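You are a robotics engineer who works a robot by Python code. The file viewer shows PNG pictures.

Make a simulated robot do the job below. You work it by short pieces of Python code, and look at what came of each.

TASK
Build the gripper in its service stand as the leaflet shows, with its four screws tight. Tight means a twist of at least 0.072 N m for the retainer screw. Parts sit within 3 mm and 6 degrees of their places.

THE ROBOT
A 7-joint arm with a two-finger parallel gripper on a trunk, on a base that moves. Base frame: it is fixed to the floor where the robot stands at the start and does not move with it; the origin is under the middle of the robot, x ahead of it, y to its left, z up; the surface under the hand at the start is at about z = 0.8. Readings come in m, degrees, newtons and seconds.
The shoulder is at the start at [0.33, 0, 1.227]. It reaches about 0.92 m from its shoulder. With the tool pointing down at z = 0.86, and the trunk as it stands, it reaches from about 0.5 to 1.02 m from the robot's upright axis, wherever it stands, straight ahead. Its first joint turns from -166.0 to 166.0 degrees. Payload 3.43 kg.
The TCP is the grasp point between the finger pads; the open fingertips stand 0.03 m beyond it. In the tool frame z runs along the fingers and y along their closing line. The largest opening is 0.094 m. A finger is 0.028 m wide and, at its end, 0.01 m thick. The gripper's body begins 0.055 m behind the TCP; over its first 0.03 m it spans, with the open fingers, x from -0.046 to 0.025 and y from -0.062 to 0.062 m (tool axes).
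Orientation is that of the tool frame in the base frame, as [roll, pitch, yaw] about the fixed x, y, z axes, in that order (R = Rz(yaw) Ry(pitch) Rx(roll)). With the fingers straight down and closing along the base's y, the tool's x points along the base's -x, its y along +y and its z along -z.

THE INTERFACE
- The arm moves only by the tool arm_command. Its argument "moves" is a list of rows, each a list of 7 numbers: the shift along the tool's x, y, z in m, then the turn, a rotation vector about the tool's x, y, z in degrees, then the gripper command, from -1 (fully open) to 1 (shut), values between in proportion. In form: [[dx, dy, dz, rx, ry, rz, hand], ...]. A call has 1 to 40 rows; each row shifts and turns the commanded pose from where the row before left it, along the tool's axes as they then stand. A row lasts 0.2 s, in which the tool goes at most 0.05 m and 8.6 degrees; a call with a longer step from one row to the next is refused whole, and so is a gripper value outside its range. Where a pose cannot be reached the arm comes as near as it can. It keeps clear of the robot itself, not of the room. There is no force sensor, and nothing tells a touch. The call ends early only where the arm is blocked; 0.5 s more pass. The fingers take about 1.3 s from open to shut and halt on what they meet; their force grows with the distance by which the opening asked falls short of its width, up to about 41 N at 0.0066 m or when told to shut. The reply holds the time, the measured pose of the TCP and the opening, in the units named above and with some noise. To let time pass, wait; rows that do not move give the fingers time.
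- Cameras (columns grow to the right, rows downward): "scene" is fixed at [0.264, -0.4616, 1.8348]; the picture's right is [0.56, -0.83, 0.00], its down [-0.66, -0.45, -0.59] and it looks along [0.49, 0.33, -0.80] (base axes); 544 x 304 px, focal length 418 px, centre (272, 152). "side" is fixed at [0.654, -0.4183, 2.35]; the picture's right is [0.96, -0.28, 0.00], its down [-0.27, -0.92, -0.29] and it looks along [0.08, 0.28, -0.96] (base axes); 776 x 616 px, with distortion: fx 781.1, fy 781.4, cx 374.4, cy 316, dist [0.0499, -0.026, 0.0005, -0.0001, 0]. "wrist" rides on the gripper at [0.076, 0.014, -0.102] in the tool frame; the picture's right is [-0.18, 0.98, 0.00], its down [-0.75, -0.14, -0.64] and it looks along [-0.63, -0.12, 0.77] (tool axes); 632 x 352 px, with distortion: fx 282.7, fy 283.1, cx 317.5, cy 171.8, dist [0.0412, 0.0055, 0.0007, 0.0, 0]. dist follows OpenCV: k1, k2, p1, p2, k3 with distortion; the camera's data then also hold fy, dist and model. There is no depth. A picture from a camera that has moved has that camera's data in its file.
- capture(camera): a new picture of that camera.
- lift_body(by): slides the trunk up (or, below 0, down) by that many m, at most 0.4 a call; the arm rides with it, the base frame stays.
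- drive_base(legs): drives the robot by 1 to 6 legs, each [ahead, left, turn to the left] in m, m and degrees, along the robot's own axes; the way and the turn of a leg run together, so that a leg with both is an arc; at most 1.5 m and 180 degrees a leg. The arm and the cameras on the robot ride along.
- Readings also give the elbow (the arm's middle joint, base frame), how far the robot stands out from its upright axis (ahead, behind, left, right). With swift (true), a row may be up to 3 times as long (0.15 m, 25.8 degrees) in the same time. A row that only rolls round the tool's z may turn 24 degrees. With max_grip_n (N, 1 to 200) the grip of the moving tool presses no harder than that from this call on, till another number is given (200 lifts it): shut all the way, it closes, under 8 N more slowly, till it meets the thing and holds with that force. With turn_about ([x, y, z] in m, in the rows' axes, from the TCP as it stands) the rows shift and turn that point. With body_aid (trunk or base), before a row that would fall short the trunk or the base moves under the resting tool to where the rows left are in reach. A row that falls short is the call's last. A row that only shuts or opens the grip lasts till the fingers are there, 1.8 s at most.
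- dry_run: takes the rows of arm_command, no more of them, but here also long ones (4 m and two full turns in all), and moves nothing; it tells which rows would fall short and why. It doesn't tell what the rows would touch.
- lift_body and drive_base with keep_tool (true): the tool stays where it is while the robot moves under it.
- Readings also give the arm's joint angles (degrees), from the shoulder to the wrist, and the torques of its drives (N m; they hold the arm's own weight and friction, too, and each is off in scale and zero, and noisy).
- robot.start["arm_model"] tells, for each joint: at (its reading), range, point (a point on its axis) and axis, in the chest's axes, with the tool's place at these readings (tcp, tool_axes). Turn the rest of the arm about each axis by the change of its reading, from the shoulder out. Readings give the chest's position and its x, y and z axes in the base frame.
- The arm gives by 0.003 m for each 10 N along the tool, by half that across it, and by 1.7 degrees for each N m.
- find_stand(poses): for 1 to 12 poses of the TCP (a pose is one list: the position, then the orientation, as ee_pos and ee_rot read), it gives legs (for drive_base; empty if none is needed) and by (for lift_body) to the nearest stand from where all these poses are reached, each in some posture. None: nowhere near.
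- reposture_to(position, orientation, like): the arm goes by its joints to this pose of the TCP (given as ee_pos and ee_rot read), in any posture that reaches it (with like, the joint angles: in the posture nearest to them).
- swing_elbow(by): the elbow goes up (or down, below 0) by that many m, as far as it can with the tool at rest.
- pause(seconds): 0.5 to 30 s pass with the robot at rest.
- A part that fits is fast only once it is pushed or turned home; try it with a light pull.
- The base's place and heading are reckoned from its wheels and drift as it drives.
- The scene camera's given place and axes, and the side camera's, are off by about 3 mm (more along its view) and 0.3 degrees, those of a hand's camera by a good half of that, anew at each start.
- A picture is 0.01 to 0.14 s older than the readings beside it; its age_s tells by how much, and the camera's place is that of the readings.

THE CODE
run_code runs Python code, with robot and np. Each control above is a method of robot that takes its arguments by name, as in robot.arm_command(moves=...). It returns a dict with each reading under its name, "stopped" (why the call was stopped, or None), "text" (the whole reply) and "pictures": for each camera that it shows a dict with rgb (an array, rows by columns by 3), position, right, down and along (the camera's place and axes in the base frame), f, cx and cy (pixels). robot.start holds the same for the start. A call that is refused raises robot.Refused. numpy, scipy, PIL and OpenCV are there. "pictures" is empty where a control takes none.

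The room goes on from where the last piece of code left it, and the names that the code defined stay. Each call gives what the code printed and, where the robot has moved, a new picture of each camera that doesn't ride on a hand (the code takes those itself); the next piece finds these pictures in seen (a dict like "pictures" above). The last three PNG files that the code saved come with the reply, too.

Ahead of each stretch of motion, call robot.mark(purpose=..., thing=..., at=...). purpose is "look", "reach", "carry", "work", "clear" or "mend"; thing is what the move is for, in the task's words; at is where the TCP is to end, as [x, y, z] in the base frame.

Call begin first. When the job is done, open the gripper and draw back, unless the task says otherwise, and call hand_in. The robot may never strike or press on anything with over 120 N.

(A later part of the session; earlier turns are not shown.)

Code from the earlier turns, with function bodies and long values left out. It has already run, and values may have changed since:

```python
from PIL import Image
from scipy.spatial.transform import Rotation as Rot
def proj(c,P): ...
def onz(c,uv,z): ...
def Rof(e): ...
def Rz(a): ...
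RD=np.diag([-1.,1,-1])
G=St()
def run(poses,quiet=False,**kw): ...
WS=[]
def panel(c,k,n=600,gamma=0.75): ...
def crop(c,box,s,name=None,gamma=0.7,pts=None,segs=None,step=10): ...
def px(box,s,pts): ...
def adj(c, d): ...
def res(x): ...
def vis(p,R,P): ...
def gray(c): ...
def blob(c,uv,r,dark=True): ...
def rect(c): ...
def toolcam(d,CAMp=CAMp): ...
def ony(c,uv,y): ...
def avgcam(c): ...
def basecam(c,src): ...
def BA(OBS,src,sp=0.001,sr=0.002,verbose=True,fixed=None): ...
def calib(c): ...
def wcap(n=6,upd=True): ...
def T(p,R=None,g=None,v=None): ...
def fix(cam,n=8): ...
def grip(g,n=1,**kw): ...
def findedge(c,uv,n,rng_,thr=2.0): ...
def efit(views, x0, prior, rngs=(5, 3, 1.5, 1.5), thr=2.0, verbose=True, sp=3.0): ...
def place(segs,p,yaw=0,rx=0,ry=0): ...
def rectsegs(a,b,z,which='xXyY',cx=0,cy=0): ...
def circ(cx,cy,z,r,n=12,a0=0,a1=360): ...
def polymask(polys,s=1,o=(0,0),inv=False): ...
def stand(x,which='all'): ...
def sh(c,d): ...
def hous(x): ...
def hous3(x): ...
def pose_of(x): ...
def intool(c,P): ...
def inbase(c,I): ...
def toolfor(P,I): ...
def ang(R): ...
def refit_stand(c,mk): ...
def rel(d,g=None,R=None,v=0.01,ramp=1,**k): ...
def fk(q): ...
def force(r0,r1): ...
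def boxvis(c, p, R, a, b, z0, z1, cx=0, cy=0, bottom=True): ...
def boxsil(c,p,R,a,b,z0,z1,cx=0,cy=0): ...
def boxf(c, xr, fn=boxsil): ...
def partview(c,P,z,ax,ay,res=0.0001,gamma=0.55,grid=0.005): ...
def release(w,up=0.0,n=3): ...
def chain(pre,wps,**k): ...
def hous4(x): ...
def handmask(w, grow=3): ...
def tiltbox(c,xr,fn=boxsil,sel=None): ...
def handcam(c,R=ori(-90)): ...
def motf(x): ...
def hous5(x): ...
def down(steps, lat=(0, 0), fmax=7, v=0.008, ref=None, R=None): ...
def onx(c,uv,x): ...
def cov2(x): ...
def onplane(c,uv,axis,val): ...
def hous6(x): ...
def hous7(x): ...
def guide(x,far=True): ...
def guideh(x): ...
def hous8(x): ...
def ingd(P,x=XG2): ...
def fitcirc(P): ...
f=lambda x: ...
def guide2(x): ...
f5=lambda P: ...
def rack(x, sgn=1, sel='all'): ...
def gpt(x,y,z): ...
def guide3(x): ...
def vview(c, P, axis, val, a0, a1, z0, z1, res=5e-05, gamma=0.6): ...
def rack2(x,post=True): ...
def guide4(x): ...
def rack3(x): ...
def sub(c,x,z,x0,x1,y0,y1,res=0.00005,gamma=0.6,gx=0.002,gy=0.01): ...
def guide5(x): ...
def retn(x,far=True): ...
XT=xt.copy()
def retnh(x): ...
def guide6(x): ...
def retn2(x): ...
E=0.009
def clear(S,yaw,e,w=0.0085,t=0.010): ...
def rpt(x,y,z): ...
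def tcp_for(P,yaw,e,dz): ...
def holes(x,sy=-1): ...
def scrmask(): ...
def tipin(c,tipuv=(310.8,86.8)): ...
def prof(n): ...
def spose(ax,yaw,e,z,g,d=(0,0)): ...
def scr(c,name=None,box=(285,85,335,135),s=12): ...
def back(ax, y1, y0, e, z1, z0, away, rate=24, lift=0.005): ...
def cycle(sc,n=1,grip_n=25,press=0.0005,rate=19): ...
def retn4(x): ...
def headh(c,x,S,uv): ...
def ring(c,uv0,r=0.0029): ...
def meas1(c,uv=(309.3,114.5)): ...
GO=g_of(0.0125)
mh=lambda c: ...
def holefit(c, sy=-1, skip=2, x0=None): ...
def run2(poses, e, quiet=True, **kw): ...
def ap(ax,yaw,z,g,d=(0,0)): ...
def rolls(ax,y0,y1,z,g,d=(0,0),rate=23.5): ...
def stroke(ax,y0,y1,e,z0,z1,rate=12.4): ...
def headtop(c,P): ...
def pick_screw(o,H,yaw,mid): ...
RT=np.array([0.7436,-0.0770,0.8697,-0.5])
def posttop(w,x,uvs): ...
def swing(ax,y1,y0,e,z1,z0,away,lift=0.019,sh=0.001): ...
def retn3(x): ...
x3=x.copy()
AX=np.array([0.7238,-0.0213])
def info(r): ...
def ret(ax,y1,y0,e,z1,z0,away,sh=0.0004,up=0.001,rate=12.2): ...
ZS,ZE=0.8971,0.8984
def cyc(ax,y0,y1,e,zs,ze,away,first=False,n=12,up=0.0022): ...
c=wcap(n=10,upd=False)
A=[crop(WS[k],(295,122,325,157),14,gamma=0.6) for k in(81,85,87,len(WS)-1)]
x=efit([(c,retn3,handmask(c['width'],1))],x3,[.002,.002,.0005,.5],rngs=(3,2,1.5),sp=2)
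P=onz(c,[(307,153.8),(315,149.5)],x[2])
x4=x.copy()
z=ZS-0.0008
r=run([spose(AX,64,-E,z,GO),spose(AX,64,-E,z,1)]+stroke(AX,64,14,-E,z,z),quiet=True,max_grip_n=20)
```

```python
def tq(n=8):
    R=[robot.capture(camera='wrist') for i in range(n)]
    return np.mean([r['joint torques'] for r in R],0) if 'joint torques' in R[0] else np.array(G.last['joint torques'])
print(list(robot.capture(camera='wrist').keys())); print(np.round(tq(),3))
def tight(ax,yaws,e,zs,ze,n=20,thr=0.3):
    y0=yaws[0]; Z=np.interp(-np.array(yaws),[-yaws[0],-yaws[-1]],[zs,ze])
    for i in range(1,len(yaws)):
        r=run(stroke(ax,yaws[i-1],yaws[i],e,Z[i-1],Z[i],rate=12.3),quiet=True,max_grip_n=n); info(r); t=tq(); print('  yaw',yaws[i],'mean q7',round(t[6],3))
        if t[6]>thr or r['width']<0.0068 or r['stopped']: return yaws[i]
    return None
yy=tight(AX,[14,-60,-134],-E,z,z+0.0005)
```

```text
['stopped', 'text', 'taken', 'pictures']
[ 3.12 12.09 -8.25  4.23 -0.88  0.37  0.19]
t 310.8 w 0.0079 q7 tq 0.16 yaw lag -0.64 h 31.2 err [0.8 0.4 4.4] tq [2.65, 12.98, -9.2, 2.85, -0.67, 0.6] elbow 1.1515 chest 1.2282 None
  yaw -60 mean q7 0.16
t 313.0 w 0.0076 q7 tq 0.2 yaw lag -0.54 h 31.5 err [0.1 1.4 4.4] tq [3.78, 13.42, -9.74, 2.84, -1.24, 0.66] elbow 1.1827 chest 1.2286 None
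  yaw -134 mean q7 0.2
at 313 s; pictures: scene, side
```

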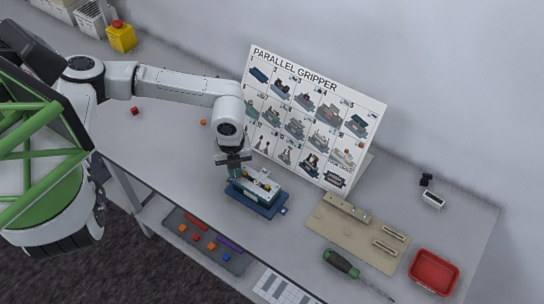

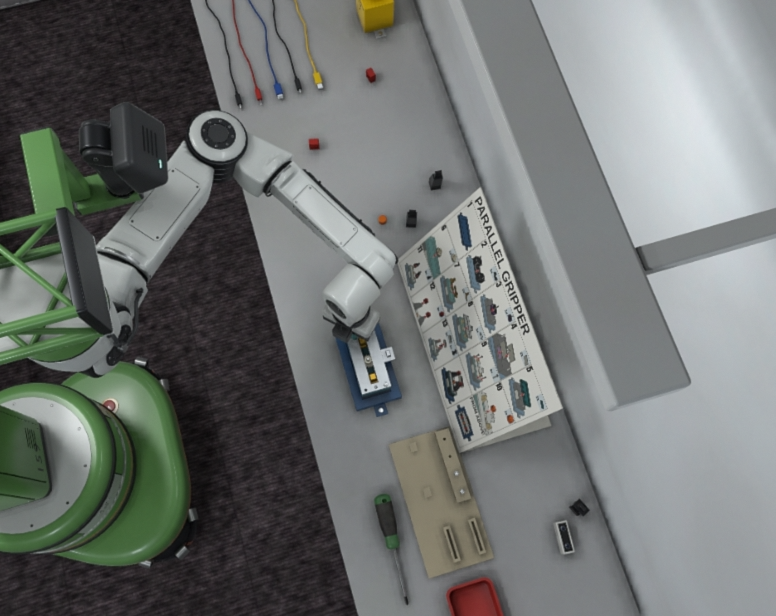

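```python
for i,l in enumerate(G.log):
    r=l[3]
    if r['time']>150:
        a=Rot.from_matrix(Rof(r['ee_rot'])@l[1].T).as_rotvec(degrees=True); yaw=Rot.from_matrix(l[1]@RD).as_euler('xyz',degrees=True)[2]
        print(i,r['time'],'yaw %.0f'%yaw,'g %.2f'%l[2],'w',r['width'],'err',np.round((np.array(r['ee_pos'])-l[0])*1000,1),'rot',np.round(a,1),'tq',r['joint torques'])
```

```text
88 150.9 yaw -90 g 1.00 w 0.0083 err [-0.1 -0.  -0.3] rot [ 0.4 -0.1 -0.1] tq [1.55, 17.03, -7.29, 4.47, -0.79, -0.14, 0.04]
89 152.2 yaw -90 g 1.00 w 0.0083 err [-1.5 -1.2 -0. ] rot [ 0.4 -0.1 -0.1] tq [0.74, 17.46, -7.83, 4.42, -0.86, -0.23, 0.13]
90 157.1 yaw 66 g 1.00 w 0.0083 err [-0.6  0.1  0.3] rot [-0.3  0.2  0.1] tq [1.18, 13.96, -8.07, 4.43, -0.81, -0.16, 0.15]
91 158.2 yaw 66 g 1.00 w 0.0083 err [-0.5 -0.   0. ] rot [-0.1  0.2  0.1] tq [1.07, 13.55, -8.54, 4.86, -0.81, -0.22, 0.14]
92 159.3 yaw 66 g 1.00 w 0.0083 err [-2.5 -0.   0.1] rot [-0.1  0.2  0.1] tq [0.77, 13.55, -8.51, 4.78, -0.73, -0.19, 0.21]
93 159.9 yaw 66 g 1.00 w 0.0082 err [-1.5  0.1  1.6] rot [-0.1  0.2  0.1] tq [0.73, 12.67, -7.39, 4.07, -0.59, 0.0, 0.07]
94 163.6 yaw -134 g 1.00 w 0.0083 err [-0.5  0.5  1.8] rot [-0.1  0.1 -0.2] tq [1.21, 14.29, -7.82, 1.99, -0.7, -0.25, 0.19]
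95 170.3 yaw -134 g 1.00 w 0.0072 err [-0.   0.2  1.9] rot [-0.2 -0.   0.1] tq [1.37, 14.8, -8.24, 2.24, -0.31, -0.09, 0.18]
96 177.3 yaw -134 g 1.00 w 0.0077 err [-0.6  0.7  1.4] rot [-0.2  0.3 -0.1] tq [-0.08, 14.74, -8.21, 1.72, -0.52, -0.31, 0.18]
97 184.4 yaw -134 g 1.00 w 0.0075 err [-0.7 -0.   1.6] rot [ 0.2  0.1 -0.3] tq [1.98, 13.62, -8.05, 1.25, -0.4, -0.02, 0.12]
98 191.4 yaw -134 g 1.00 w 0.0 err [-0.  -0.8  6.4] rot [-0.2 -0.2  0.5] tq [-1.0, 13.22, -4.44, 1.4, 0.15, -0.77, 0.18]
99 198.4 yaw -134 g 1.00 w 0.0 err [-0.3  0.8  6.7] rot [0.2 0.1 0.4] tq [1.86, 13.41, -6.33, 1.36, -0.1, 0.39, 0.14]
100 205.3 yaw -134 g 1.00 w 0.0 err [-0.2  0.3  6.2] rot [0.1 0.2 0.5] tq [0.37, 13.57, -6.06, 1.95, 0.0, 0.05, 0.14]
101 208.8 yaw 66 g 0.73 w 0.0131 err [0.  0.3 2.5] rot [0.  0.3 0.2] tq [1.09, 13.81, -8.76, 3.87, -0.72, -0.15, 0.16]
102 210.5 yaw 66 g 0.73 w 0.0131 err [ 0.4 -0.9  1.4] rot [-0.   0.2  0.2] tq [1.35, 13.85, -8.95, 3.46, -0.75, -0.15, 0.14]
103 215.4 yaw -134 g 1.00 w 0.0069 err [-1.5 -0.1  1.5] rot [-0.1  0.3  2.1] tq [0.32, 15.25, -9.37, 1.07, 0.39, -0.04, 0.98]
104 217.1 yaw -133 g 0.73 w 0.0121 err [-0.8 -0.9  2.3] rot [-0.1 -0.  -0.1] tq [0.95, 14.87, -8.84, 1.61, -0.88, -0.32, 0.17]
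105 219.8 yaw -90 g 0.53 w 0.0223 err [0.4 0.6 3.2] rot [ 0.1 -0.  -0.1] tq [0.15, 18.33, -7.59, 2.08, -0.74, -0.14, 0.09]
106 221.0 yaw -90 g 0.62 w 0.0181 err [0.3 0.4 1.4] rot [0.  0.4 0.3] tq [1.56, 17.66, -6.93, 2.59, -0.76, -0.2, 0.11]
107 222.1 yaw -90 g 1.00 w 0.008 err [0.6 0.1 1.5] rot [0.  0.4 0.3] tq [0.73, 18.19, -7.73, 1.68, -0.74, -0.11, 0.12]
108 228.6 yaw 100 g 1.00 w 0.008 err [-0.4  0.7  0.4] rot [-0.   0.   0.1] tq [1.18, 12.68, -8.26, 2.67, -0.85, -0.14, 0.18]
109 229.9 yaw 100 g 1.00 w 0.008 err [0.4 0.3 0.7] rot [-0.   0.   0.1] tq [1.13, 13.31, -8.48, 2.26, -0.73, -0.12, 0.12]
110 231.2 yaw 100 g 1.00 w 0.008 err [-0.3  1.1  1.9] rot [-0.   0.   0.1] tq [0.99, 12.73, -7.98, 2.8, -0.78, -0.18, 0.12]
111 231.8 yaw 100 g 1.00 w 0.008 err [-0.2  2.   1.8] rot [-0.   0.1  0.1] tq [1.28, 12.69, -8.99, 2.19, -0.39, 0.15, 0.13]
112 232.9 yaw 66 g 1.00 w 0.008 err [ 0.6 -0.7  3. ] rot [-0.1  0.3  0.1] tq [2.21, 12.71, -8.13, 2.14, -0.84, 0.31, 0.14]
113 234.5 yaw 66 g 0.73 w 0.0121 err [0.2 0.5 1.6] rot [0.  0.3 0.1] tq [0.97, 14.0, -8.43, 3.11, -0.86, -0.22, 0.15]
114 239.9 yaw -134 g 1.00 w 0.0079 err [0.1 0.8 2.8] rot [-0.  -0.   0.1] tq [1.72, 13.63, -9.25, 2.86, -0.85, -0.09, 0.06]
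115 248.4 yaw -134 g 1.00 w 0.0081 err [-0.5 -0.3  1. ] rot [ 0.   0.2 -0.1] tq [1.27, 13.46, -9.2, 2.47, -0.83, 0.09, 0.12]
116 257.1 yaw -134 g 1.00 w 0.0076 err [0.1 0.6 5. ] rot [ 0.1  0.3 -0.1] tq [1.47, 13.55, -8.9, 2.96, -0.78, -0.01, 0.13]
117 265.2 yaw -134 g 1.00 w 0.0076 err [-0.7  0.4  2.4] rot [ 0.3  0.1 -0.3] tq [2.63, 13.07, -8.95, 3.88, -1.26, 0.11, 0.1]
118 268.5 yaw 62 g 0.73 w 0.0123 err [-0.4 -0.   5.9] rot [-0.3 -0.1 -0.2] tq [0.73, 11.99, -8.42, 3.87, -0.84, -0.34, 0.17]
119 269.5 yaw 62 g 0.73 w 0.0123 err [0.4 1.2 3.7] rot [-0.2  0.  -0.4] tq [0.5, 12.16, -8.11, 4.64, -0.8, -0.15, 0.1]
120 274.2 yaw -134 g 1.00 w 0.0081 err [-0.8  0.7  2.4] rot [-0.2  0.1 -0.5] tq [0.88, 13.78, -8.76, 2.53, -0.82, -0.39, 0.16]
121 278.7 yaw 64 g 0.73 w 0.0119 err [0.5 0.8 4.1] rot [-0.2 -0.2 -0.2] tq [0.82, 11.62, -7.62, 4.44, -0.71, -0.11, 0.19]
122 283.6 yaw -134 g 1.00 w 0.0076 err [-0.2  0.5  4.6] rot [ 0.2 -0.2 -0.3] tq [3.27, 13.43, -10.16, 2.71, -1.17, 0.4, 0.2]
123 292.8 yaw -134 g 1.00 w 0.0076 err [-0.2  0.4  3.9] rot [ 0.2  0.1 -0.3] tq [1.13, 13.52, -9.52, 3.01, -0.88, 0.33, 0.1]
124 302.3 yaw -134 g 1.00 w 0.0079 err [-0.7  0.5  3. ] rot [-0.   0.3 -0.5] tq [1.64, 13.59, -9.67, 2.17, -0.9, -0.12, 0.05]
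125 306.9 yaw 64 g 0.73 w 0.0129 err [ 0.8 -0.3  4.6] rot [ 0.   0.3 -0.1] tq [1.09, 12.24, -8.08, 4.1, -0.82, -0.22, 0.09]
126 309.1 yaw 14 g 1.00 w 0.0079 err [-0.8 -0.3  4.6] rot [ 0.1  0.2 -0.2] tq [3.12, 12.09, -8.25, 4.23, -0.88, 0.37, 0.19]
127 310.8 yaw -60 g 1.00 w 0.0079 err [0.8 0.4 4.4] rot [-0.1  0.4 -0.6] tq [2.65, 12.98, -9.2, 2.85, -0.67, 0.6, 0.16]
128 313.0 yaw -134 g 1.00 w 0.0076 err [0.1 1.4 4.4] rot [ 0.5  0.1 -0.5] tq [3.78, 13.42, -9.74, 2.84, -1.24, 0.66, 0.2]
at 313 s; pictures: none, as the robot has not moved
```

```python
c=wcap(n=12,upd=False)
x=efit([(c,retn3,handmask(c['width'],1))],x4,[.002,.002,.0005,.5],rngs=(3,2,1.5),sp=2)
def hd(x,sx,sy,z0,z1,r=0.0042): return place(circ(sx*0.02,sy*0.056,z0,r,16)+circ(sx*0.02,sy*0.056,z1,r*0.85,16),x[:3],x[3])
a1=crop(c,(480,162,520,200),18,gamma=0.9); a2=crop(c,(480,162,520,200),18,gamma=0.9,segs=np.concatenate([hd(x,1,-1,0,0.0035),retn3(x)]))
Image.fromarray(np.hstack([a1,a2])).save('a.png')
w=WS[74]; x74=efit([(w,retn3,handmask(w['width'],1))],RT,[.002,.002,.0005,.5],rngs=(3,2,1.5),sp=2)
u=proj(w,[rpt(0.02,-0.056,0.002)])[0]; b=(u[0]-20,u[1]-20,u[0]+20,u[1]+20)
Image.fromarray(np.hstack([crop(w,b,18,gamma=0.8),crop(w,b,18,gamma=0.8,segs=np.concatenate([hd(x74,1,-1,0,0.0035),retn3(x74)]))])).save('b.png')
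```

```text
pic 90 tool [ 0.7309 -0.0131  0.901 ] cmd-true mm [-0.9 -1.7 -4.2] deg [-0.43 -0.04  0.56] ori [  -0.08    0.46 -134.42]
fit [ 0.7433 -0.0762  0.8687 -0.4884] 
  sd [0.     0.0001 0.0001 0.0307] n [223] med [0.05]
fit [ 0.7433 -0.0781  0.8707 -0.0996] 
  sd [0.     0.     0.0001 0.0343] n [276] med [0.16]
at 313 s; pictures: a.png, b.png
```

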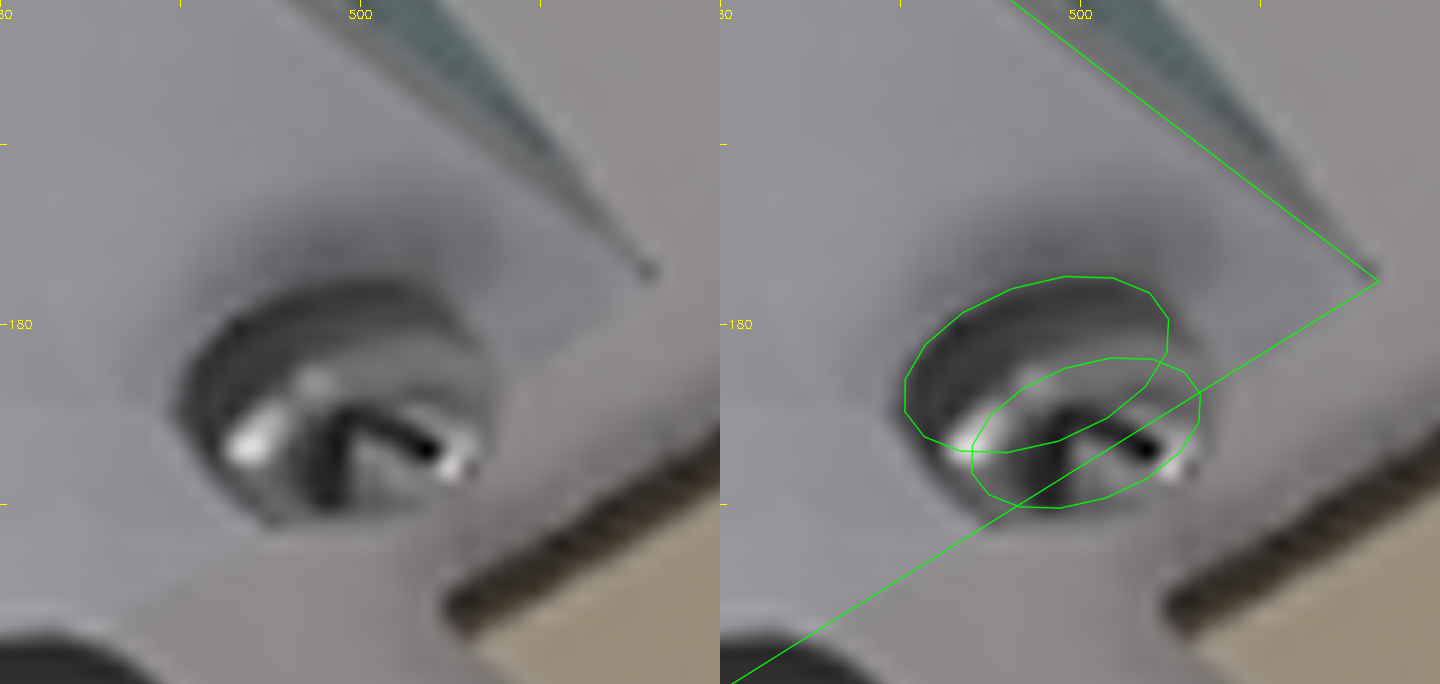

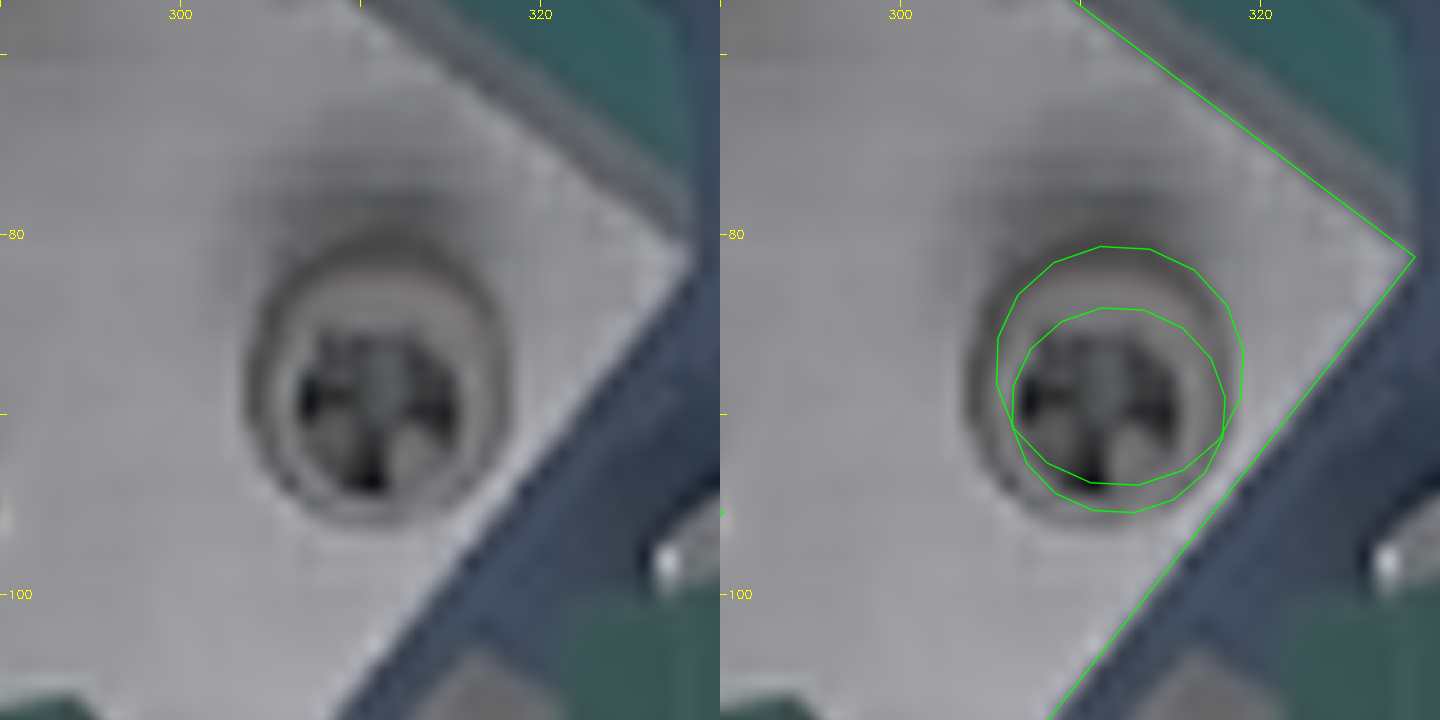

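```python
ZS,ZE=0.8963,0.8968
for i in range(2):
    r=cyc(AX,64,-134,-E,ZS,ZE,(-14,9.5),n=15,up=0.0018)
    if r['width']<0.0068 or r['joint torques'][6]>0.28 or r['stopped']: break
c=wcap(upd=False); print('h',(c['tool'][0][2]-RT[2])*1000); crop(c,(200,60,520,220),4,'a.png',gamma=0.7)
```

```text
t 322.2 w 0.0075 q7 tq 1.05 yaw lag 2.05 h 31.0 err [-0.4  1.6  3.9] tq [3.72, 13.58, -10.57, 2.6, -0.16, 0.47] elbow 1.1796 chest 1.2253 None
pic 91 tool [ 0.7306 -0.0129  0.9007] cmd-true mm [-0.5 -1.9 -3.9] deg [ 0.02 -0.42 -2.02] ori [  -0.73    0.12 -131.83]
h 31.006521121538675
at 322 s; pictures: scene, side, a.png
```

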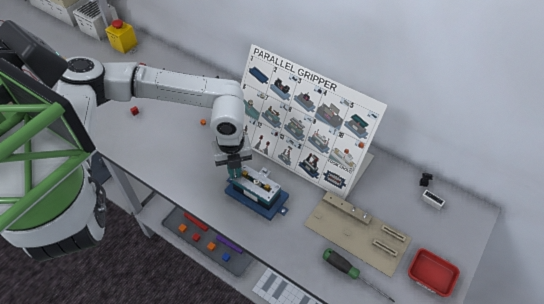

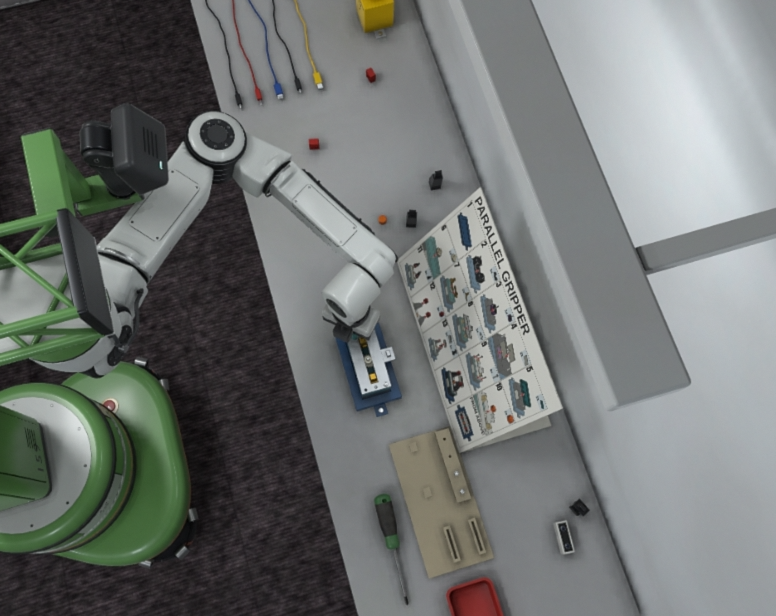

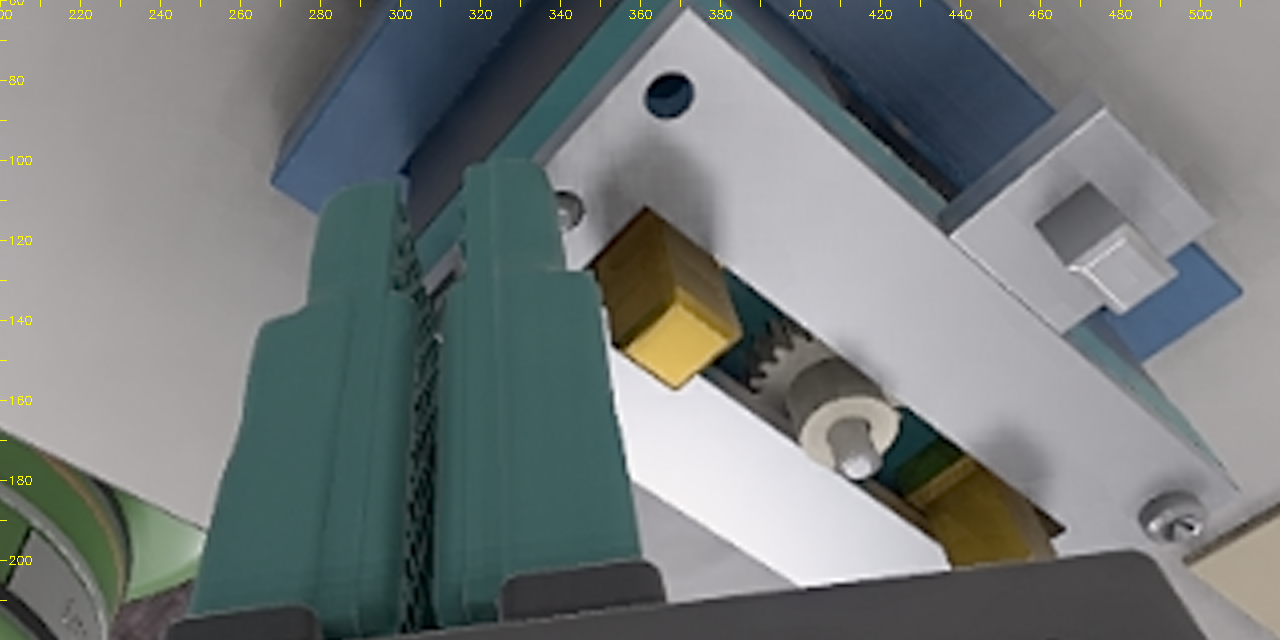

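```python
z=G.p[2]+0.0011
ps=[(G.p.copy(),G.R.copy(),GO)]+ret(AX,-134,-94,-E,z,z,(-14,9.5),up=0.0003,sh=0)
r=run(ps,quiet=True); info(r)
c=wcap(upd=False); print('h',(c['tool'][0][2]-RT[2])*1000)
x=efit([(c,retn3,handmask(c['width'],1))],x,[.002,.002,.0005,.8],rngs=(4,2,1.5),sp=2); print('h fit',ingd(c['tool'][0]-c['tool'][1][:,0]*E,x)*1000)
crop(c,(260,80,420,200),7,'a.png',gamma=0.6,segs=np.concatenate([hd(x,-1,1,0,0.0035),retn3(x)]))
```

```text
t 324.2 w 0.0121 q7 tq 0.17 yaw lag -0.14 h 32.0 err [-0.2 -0.9  3.9] tq [1.32, 13.19, -8.89, 2.85, -0.8, -0.34] elbow 1.1631 chest 1.2261 None
pic 92 tool [ 0.7254 -0.0121  0.9026] cmd-true mm [-1.  -0.2 -4.8] deg [0.21 0.31 0.2 ] ori [ -0.13  -0.39 -94.06]
h 32.94733632577096
fit [ 0.744  -0.0769  0.8697 -0.682 ] 
  sd [0.0001 0.0002 0.0003 0.1171] n [68] med [0.08]
h fit [-19.8632  55.578   32.991 ]
at 324 s; pictures: scene, side, a.png
```

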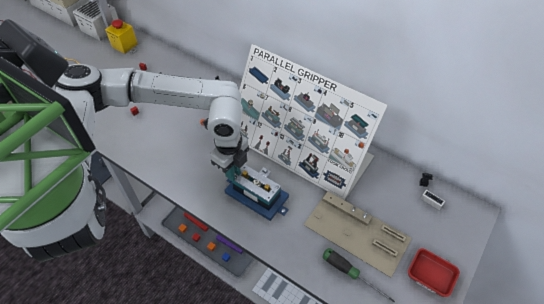

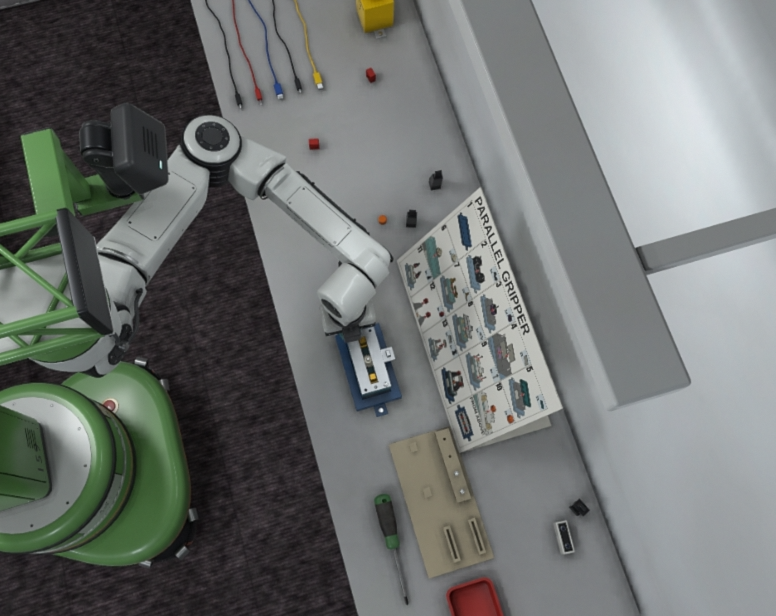

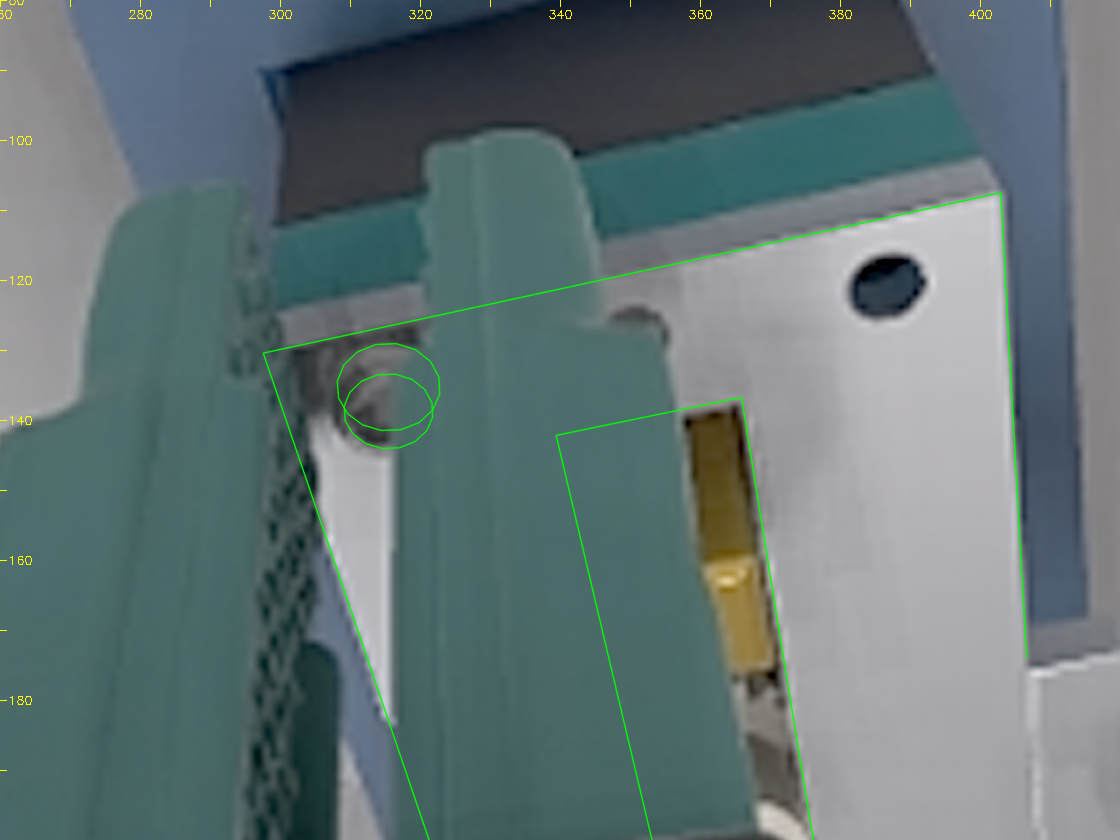

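```python
z=G.p[2]-0.0008
r=run([spose(AX,-94,-E,z,GO),spose(AX,-94,-E,z,1)]+stroke(AX,-94,-119,-E,z,z),quiet=True,max_grip_n=15); info(r)
c=wcap(upd=False); print('h',(c['tool'][0][2]-RT[2])*1000)
x=efit([(c,retn3,handmask(c['width'],1))],x,[.002,.002,.0005,.8],rngs=(4,2,1.5),sp=2); print('h fit',ingd(c['tool'][0]-c['tool'][1][:,0]*E,x)*1000)
```

```text
t 326.2 w 0.0074 q7 tq 0.12 yaw lag -0.45 h 31.0 err [-0.5 -1.1  3.7] tq [1.82, 14.14, -8.83, 1.55, -0.42, 0.16] elbow 1.1756 chest 1.2238 None
pic 93 tool [ 0.729  -0.0139  0.9013] cmd-true mm [-0.8  0.5 -4.3] deg [ 0.12 -0.32  0.47] ori [  -0.64    0.04 -119.33]
h 31.64672559753956
fit [ 0.7441 -0.0768  0.8694 -0.8442] 
  sd [0.     0.0001 0.0002 0.047 ] n [144] med [0.06]
h fit [-20.3911  54.7485  31.9813]
at 326 s; pictures: scene, side
```

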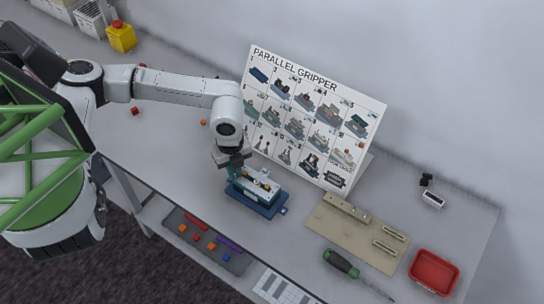

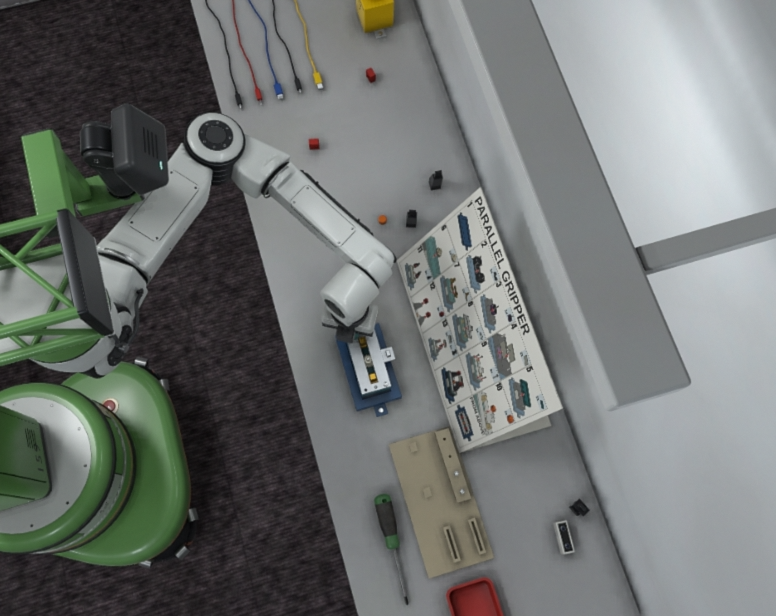

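```python
z=G.p[2]+0.0002
AX=np.array([0.7240,-0.0213])
ps=[(G.p.copy(),G.R.copy(),GO)]+[spose(AX,yw,e,z+dz,GO) for yw,e,dz in((-122,-0.005,0.0008),(-126,0.001,0.001),(-130,0.006,0.0008),(-132,0.009,0))]
r=run(ps,quiet=True); info(r)
c=wcap(n=12,upd=False); print('h',(c['tool'][0][2]-RT[2])*1000)
x=efit([(c,retn3,handmask(c['width'],1))],x,[.002,.002,.0005,.8],rngs=(4,2,1.5),sp=2); print('h fit',ingd(c['tool'][0]+c['tool'][1][:,0]*E,x)*1000)
b=(288,88,333,133)
Image.fromarray(np.hstack([crop(c,b,14,gamma=0.6),crop(c,b,14,gamma=0.6,segs=np.concatenate([hd(x,-1,1,0,0.0035),retn3(x)]))])).save('a.png')
Image.fromarray(np.hstack([crop(WS[k],b,12,gamma=0.6) for k in(71,72,73)])).save('b.png')
```

```text
t 327.9 w 0.0127 q7 tq 0.17 yaw lag -0.34 h 32.0 err [-0.5  0.3  4.4] tq [1.23, 13.53, -8.3, 2.73, -0.86, -0.19] elbow 1.1738 chest 1.224 None
pic 94 tool [ 0.7183 -0.0279  0.9022] cmd-true mm [-0.3 -0.1 -5. ] deg [-0.01  0.18  0.3 ] ori [  -0.03   -0.14 -132.15]
h 32.5160808998346
fit [ 0.7433 -0.0763  0.869  -0.7274] 
  sd [0.     0.     0.0001 0.0259] n [326] med [0.07]
h fit [-19.7327  54.8296  33.2413]
at 328 s; pictures: scene, side, a.png, b.png
```

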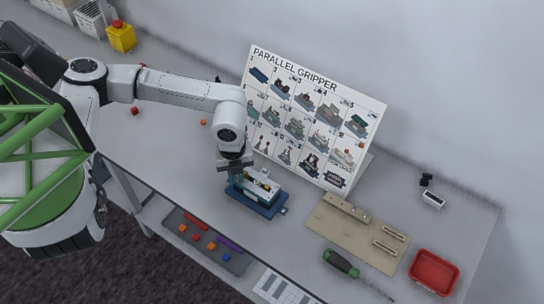

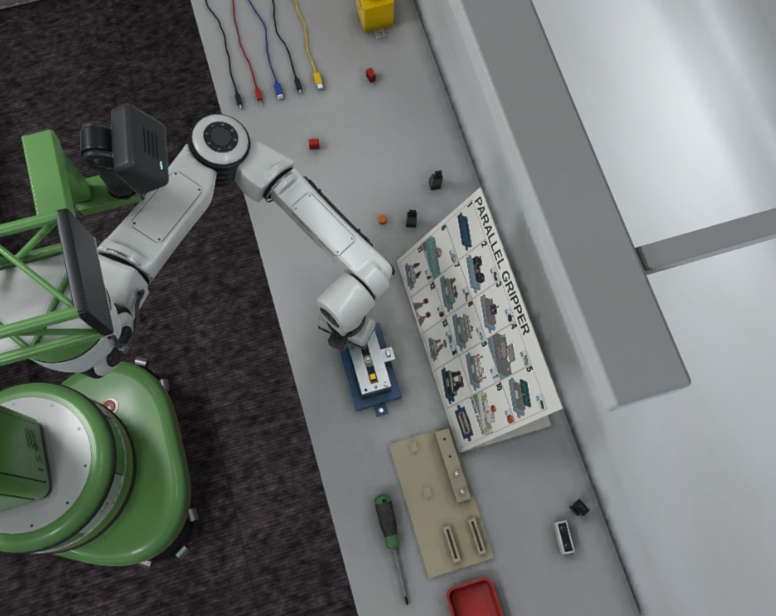

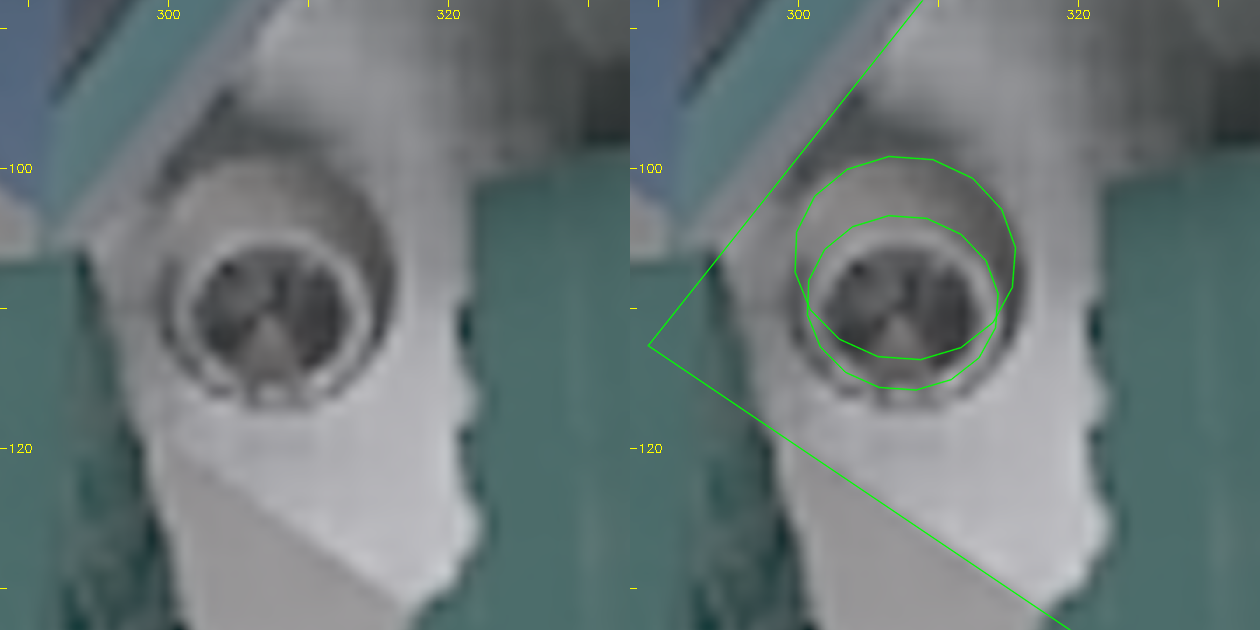

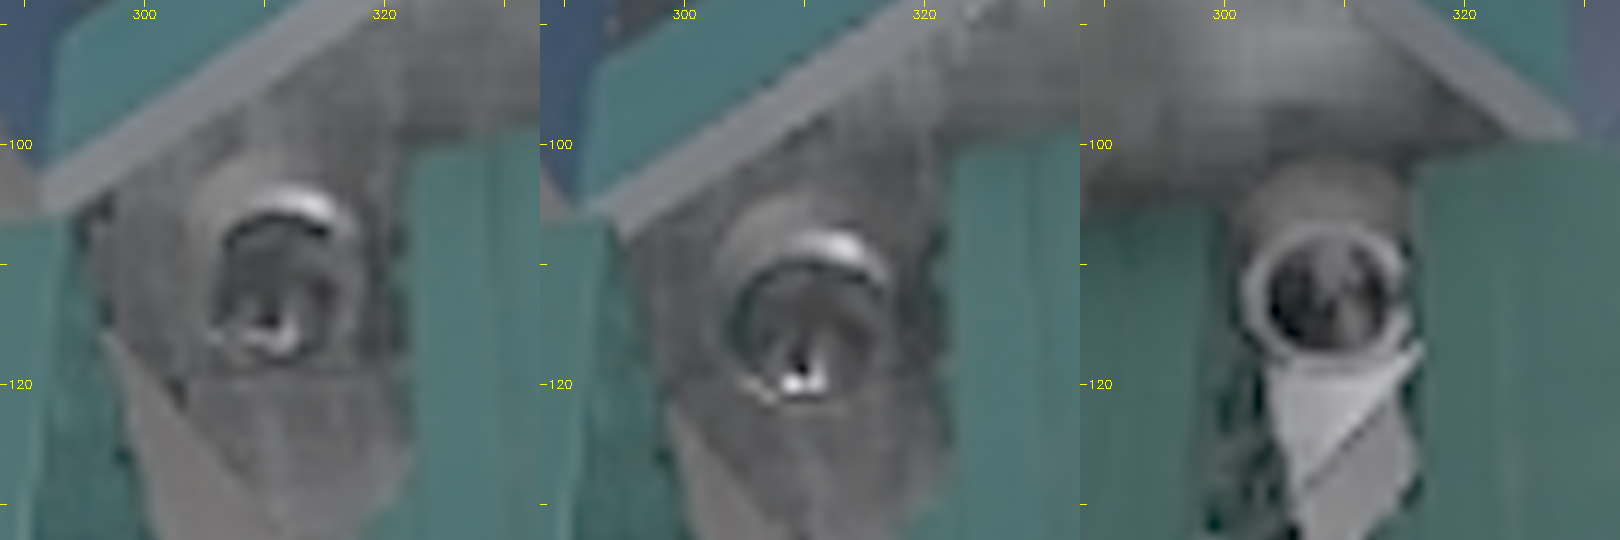

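```python
z=G.p[2]-0.0008; AX=np.array([0.7238,-0.0205])
r=run([spose(AX,-132,E,z,GO),spose(AX,-132,E,z,1)],quiet=True,max_grip_n=22); info(r)
c1=wcap(n=12,upd=False)
r=run(stroke(AX,-132,-177,E,z,z),quiet=True); info(r)
c2=wcap(n=12,upd=False)
for w in(c1,c2):
    x=efit([(w,retn3,handmask(w['width'],1))],x,[.002,.002,.0005,.8],rngs=(4,2,1.5),sp=2); print('h fit',ingd(w['tool'][0]+w['tool'][1][:,0]*E,x)*1000)
b=(293,93,325,127)
Image.fromarray(np.hstack([crop(w,b,16,gamma=0.6) for w in(c,c1,c2)])).save('a.png')
```

```text
t 329.2 w 0.0073 q7 tq 0.21 yaw lag -0.24 h 31.3 err [-0.1  0.8  4.5] tq [0.69, 12.36, -6.85, 2.1, -0.41, -0.09] elbow 1.173 chest 1.224 None
pic 95 tool [ 0.7188 -0.0267  0.9015] cmd-true mm [-1.  -0.5 -5. ] deg [0.03 0.1  0.26] ori [  -0.13   -0.14 -132.11]
t 330.8 w 0.0073 q7 tq 0.15 yaw lag -0.34 h 30.2 err [ 1.3 -1.3  3.4] tq [1.39, 13.71, -7.95, 1.72, -0.37, -0.07] elbow 1.1782 chest 1.2311 None
pic 96 tool [ 0.7159 -0.0212  0.9005] cmd-true mm [-1.1  0.2 -4.1] deg [ 0.18 -0.15  0.4 ] ori [  -0.48   -0.45 -177.25]
fit [ 0.7439 -0.0763  0.8694 -0.793 ] 
  sd [0.     0.     0.0001 0.0257] n [334] med [0.07]
h fit [-19.8626  56.0708  31.9869]
fit [ 0.7436 -0.077   0.8696 -0.7852] 
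  sd [0.     0.     0.     0.0314] n [343] med [0.22]
h fit [-19.4838  55.8886  30.9047]
at 331 s; pictures: scene, side, a.png
```

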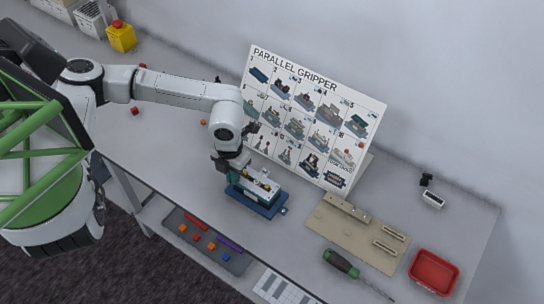

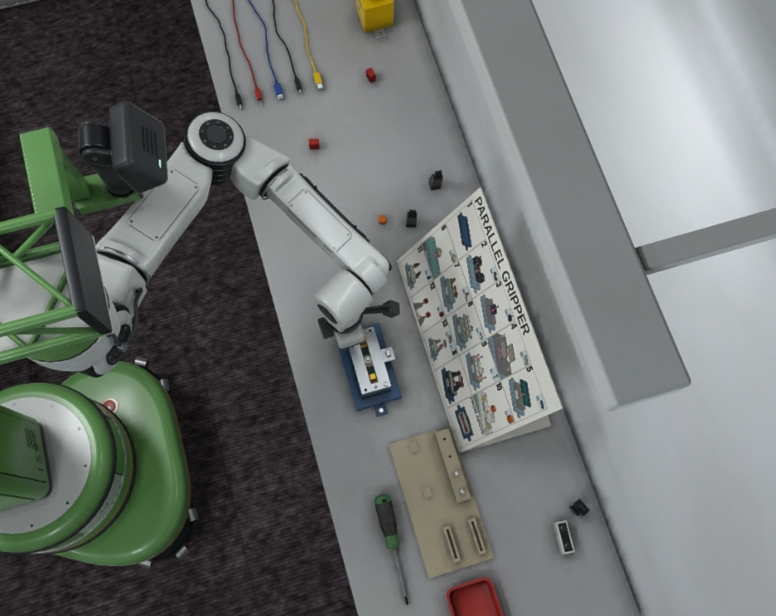

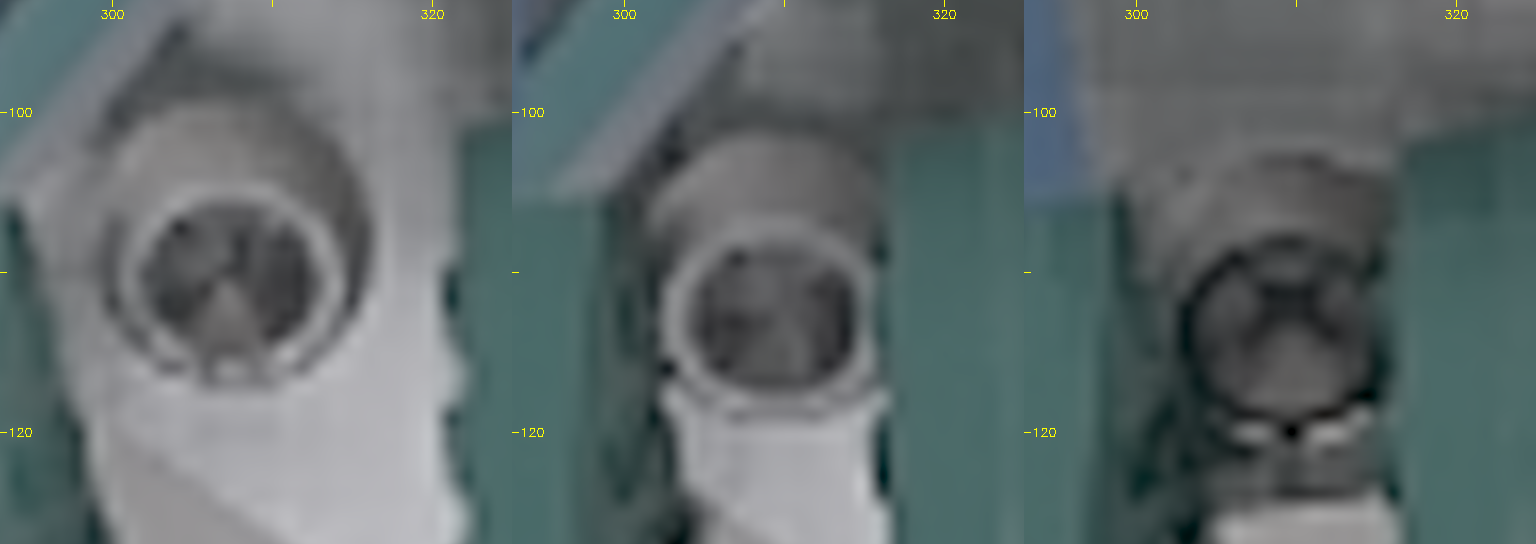

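```python
z=G.p[2]
r=run(stroke(AX,-177,-217,E,z,z+0.0006),quiet=True); info(r); print(r['joint angles'])
c3=wcap(n=16,upd=False)
x=efit([(c3,retn3,handmask(c3['width'],1))],x,[.002,.002,.0005,.8],rngs=(4,2,1.5),sp=2); print('h fit',ingd(c3['tool'][0]+c3['tool'][1][:,0]*E,x)*1000)
def cross(w,uv=(309.5,113),R=11,s=22):
    a=crop(w,(uv[0]-R,uv[1]-R,uv[0]+R,uv[1]+R),s,gamma=1,step=1000).astype(float).mean(2)
    n=a.shape[0]; yy,xx=np.mgrid[:n,:n]; m=np.hypot(xx-n/2,yy-n/2)<5*s
    lo,hi=np.percentile(a[m],[1,97]); return np.clip((a-lo)/(hi-lo)*230+10,0,255).astype(np.uint8)
Image.fromarray(np.hstack([cross(c,(307.5,110.5)),cross(c1,(309.5,113)),cross(c2,(310,113.5)),cross(c3,(310,113.5))])).save('a.png')
```

```text
t 332.1 w 0.0076 q7 tq 0.15 yaw lag -0.34 h 31.5 err [ 1.  -1.6  4.1] tq [0.19, 13.97, -7.43, 2.0, -0.56, -0.35] elbow 1.1776 chest 1.2262 None
[-53.7, 84.0, 104.8, 110.9, -79.3, -78.4, 158.1]
pic 97 tool [ 0.7179 -0.0155  0.9009] cmd-true mm [-1.3  0.4 -3.8] deg [ 0.23 -0.28  0.37] ori [  0.39   0.62 142.77]
fit [ 0.7433 -0.0763  0.8693 -0.9694] 
  sd [0.0001 0.0001 0.0001 0.0652] n [192] med [0.09]
h fit [-19.1603  54.9878  31.6003]
at 332 s; pictures: scene, side, a.png
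```

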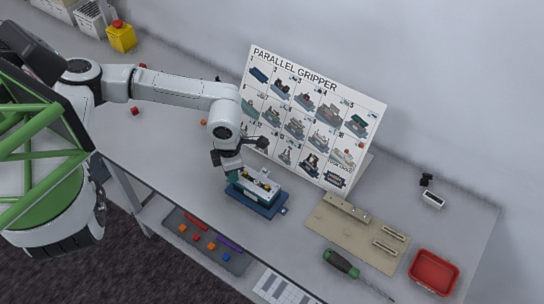

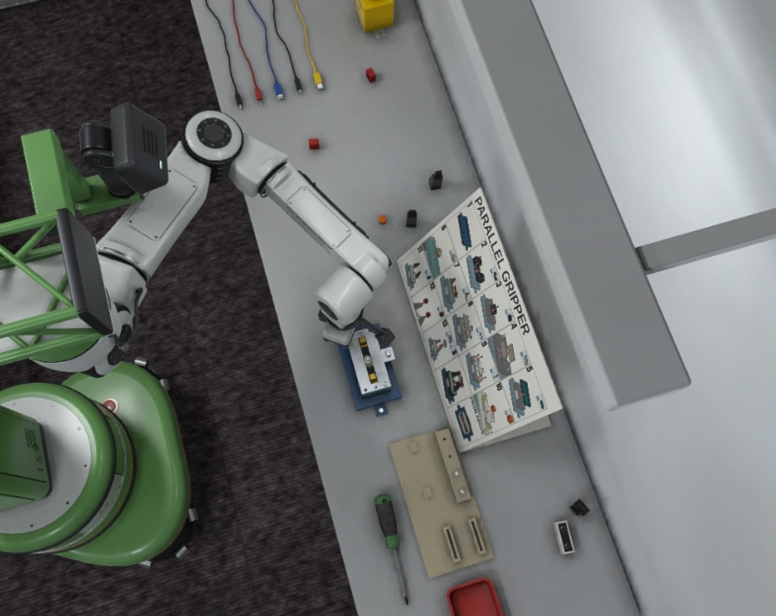

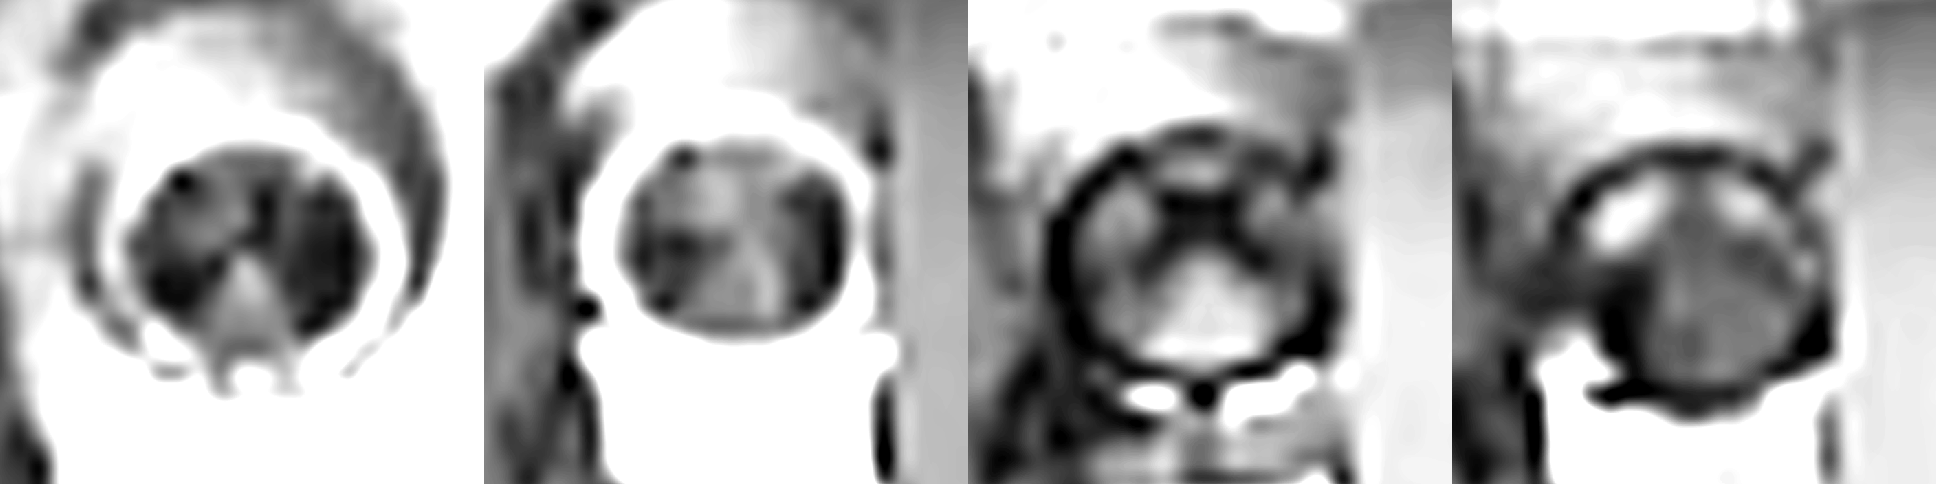

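```python
z=G.p[2]
ps=[(G.p.copy(),G.R.copy(),GO)]+ret(AX,-217,-172,E,z,z,(-14,9.5),up=0.0005,sh=0)
ps+=[(ps[-1][0].copy(),ps[-1][1].copy(),1)]+stroke(AX,-172,-217,E,z,z)
r=run(ps,quiet=True,max_grip_n=200); info(r)
c4=wcap(n=16,upd=False)
x=efit([(c4,retn3,handmask(c4['width'],1))],x,[.002,.002,.0005,.8],rngs=(4,2,1.5),sp=2); print('h fit',ingd(c4['tool'][0]+c4['tool'][1][:,0]*E,x)*1000)
b=(293,96,327,130)
Image.fromarray(np.vstack([np.hstack([cross(w,(310,113.5),s=30) for w in(c3,c4)])])).save('a.png')
Image.fromarray(np.hstack([crop(w,b,18,gamma=0.6) for w in(c3,c4)])).save('b.png')
```

```text
t 335.9 w 0.0073 q7 tq 0.14 yaw lag -0.34 h 31.1 err [ 1.1 -1.3  3.7] tq [1.03, 14.16, -9.12, 2.69, -0.6, -0.09] elbow 1.1719 chest 1.2296 None
pic 98 tool [ 0.7173 -0.0159  0.9006] cmd-true mm [-0.7  0.8 -3.6] deg [-0.17 -0.19  0.4 ] ori [  0.45   0.08 142.75]
fit [ 0.7427 -0.0763  0.8693 -0.955 ] 
  sd [0.0001 0.0001 0.0001 0.0667] n [192] med [0.1]
h fit [-19.0759  54.6366  31.2964]
at 336 s; pictures: scene, side, a.png, b.png
```

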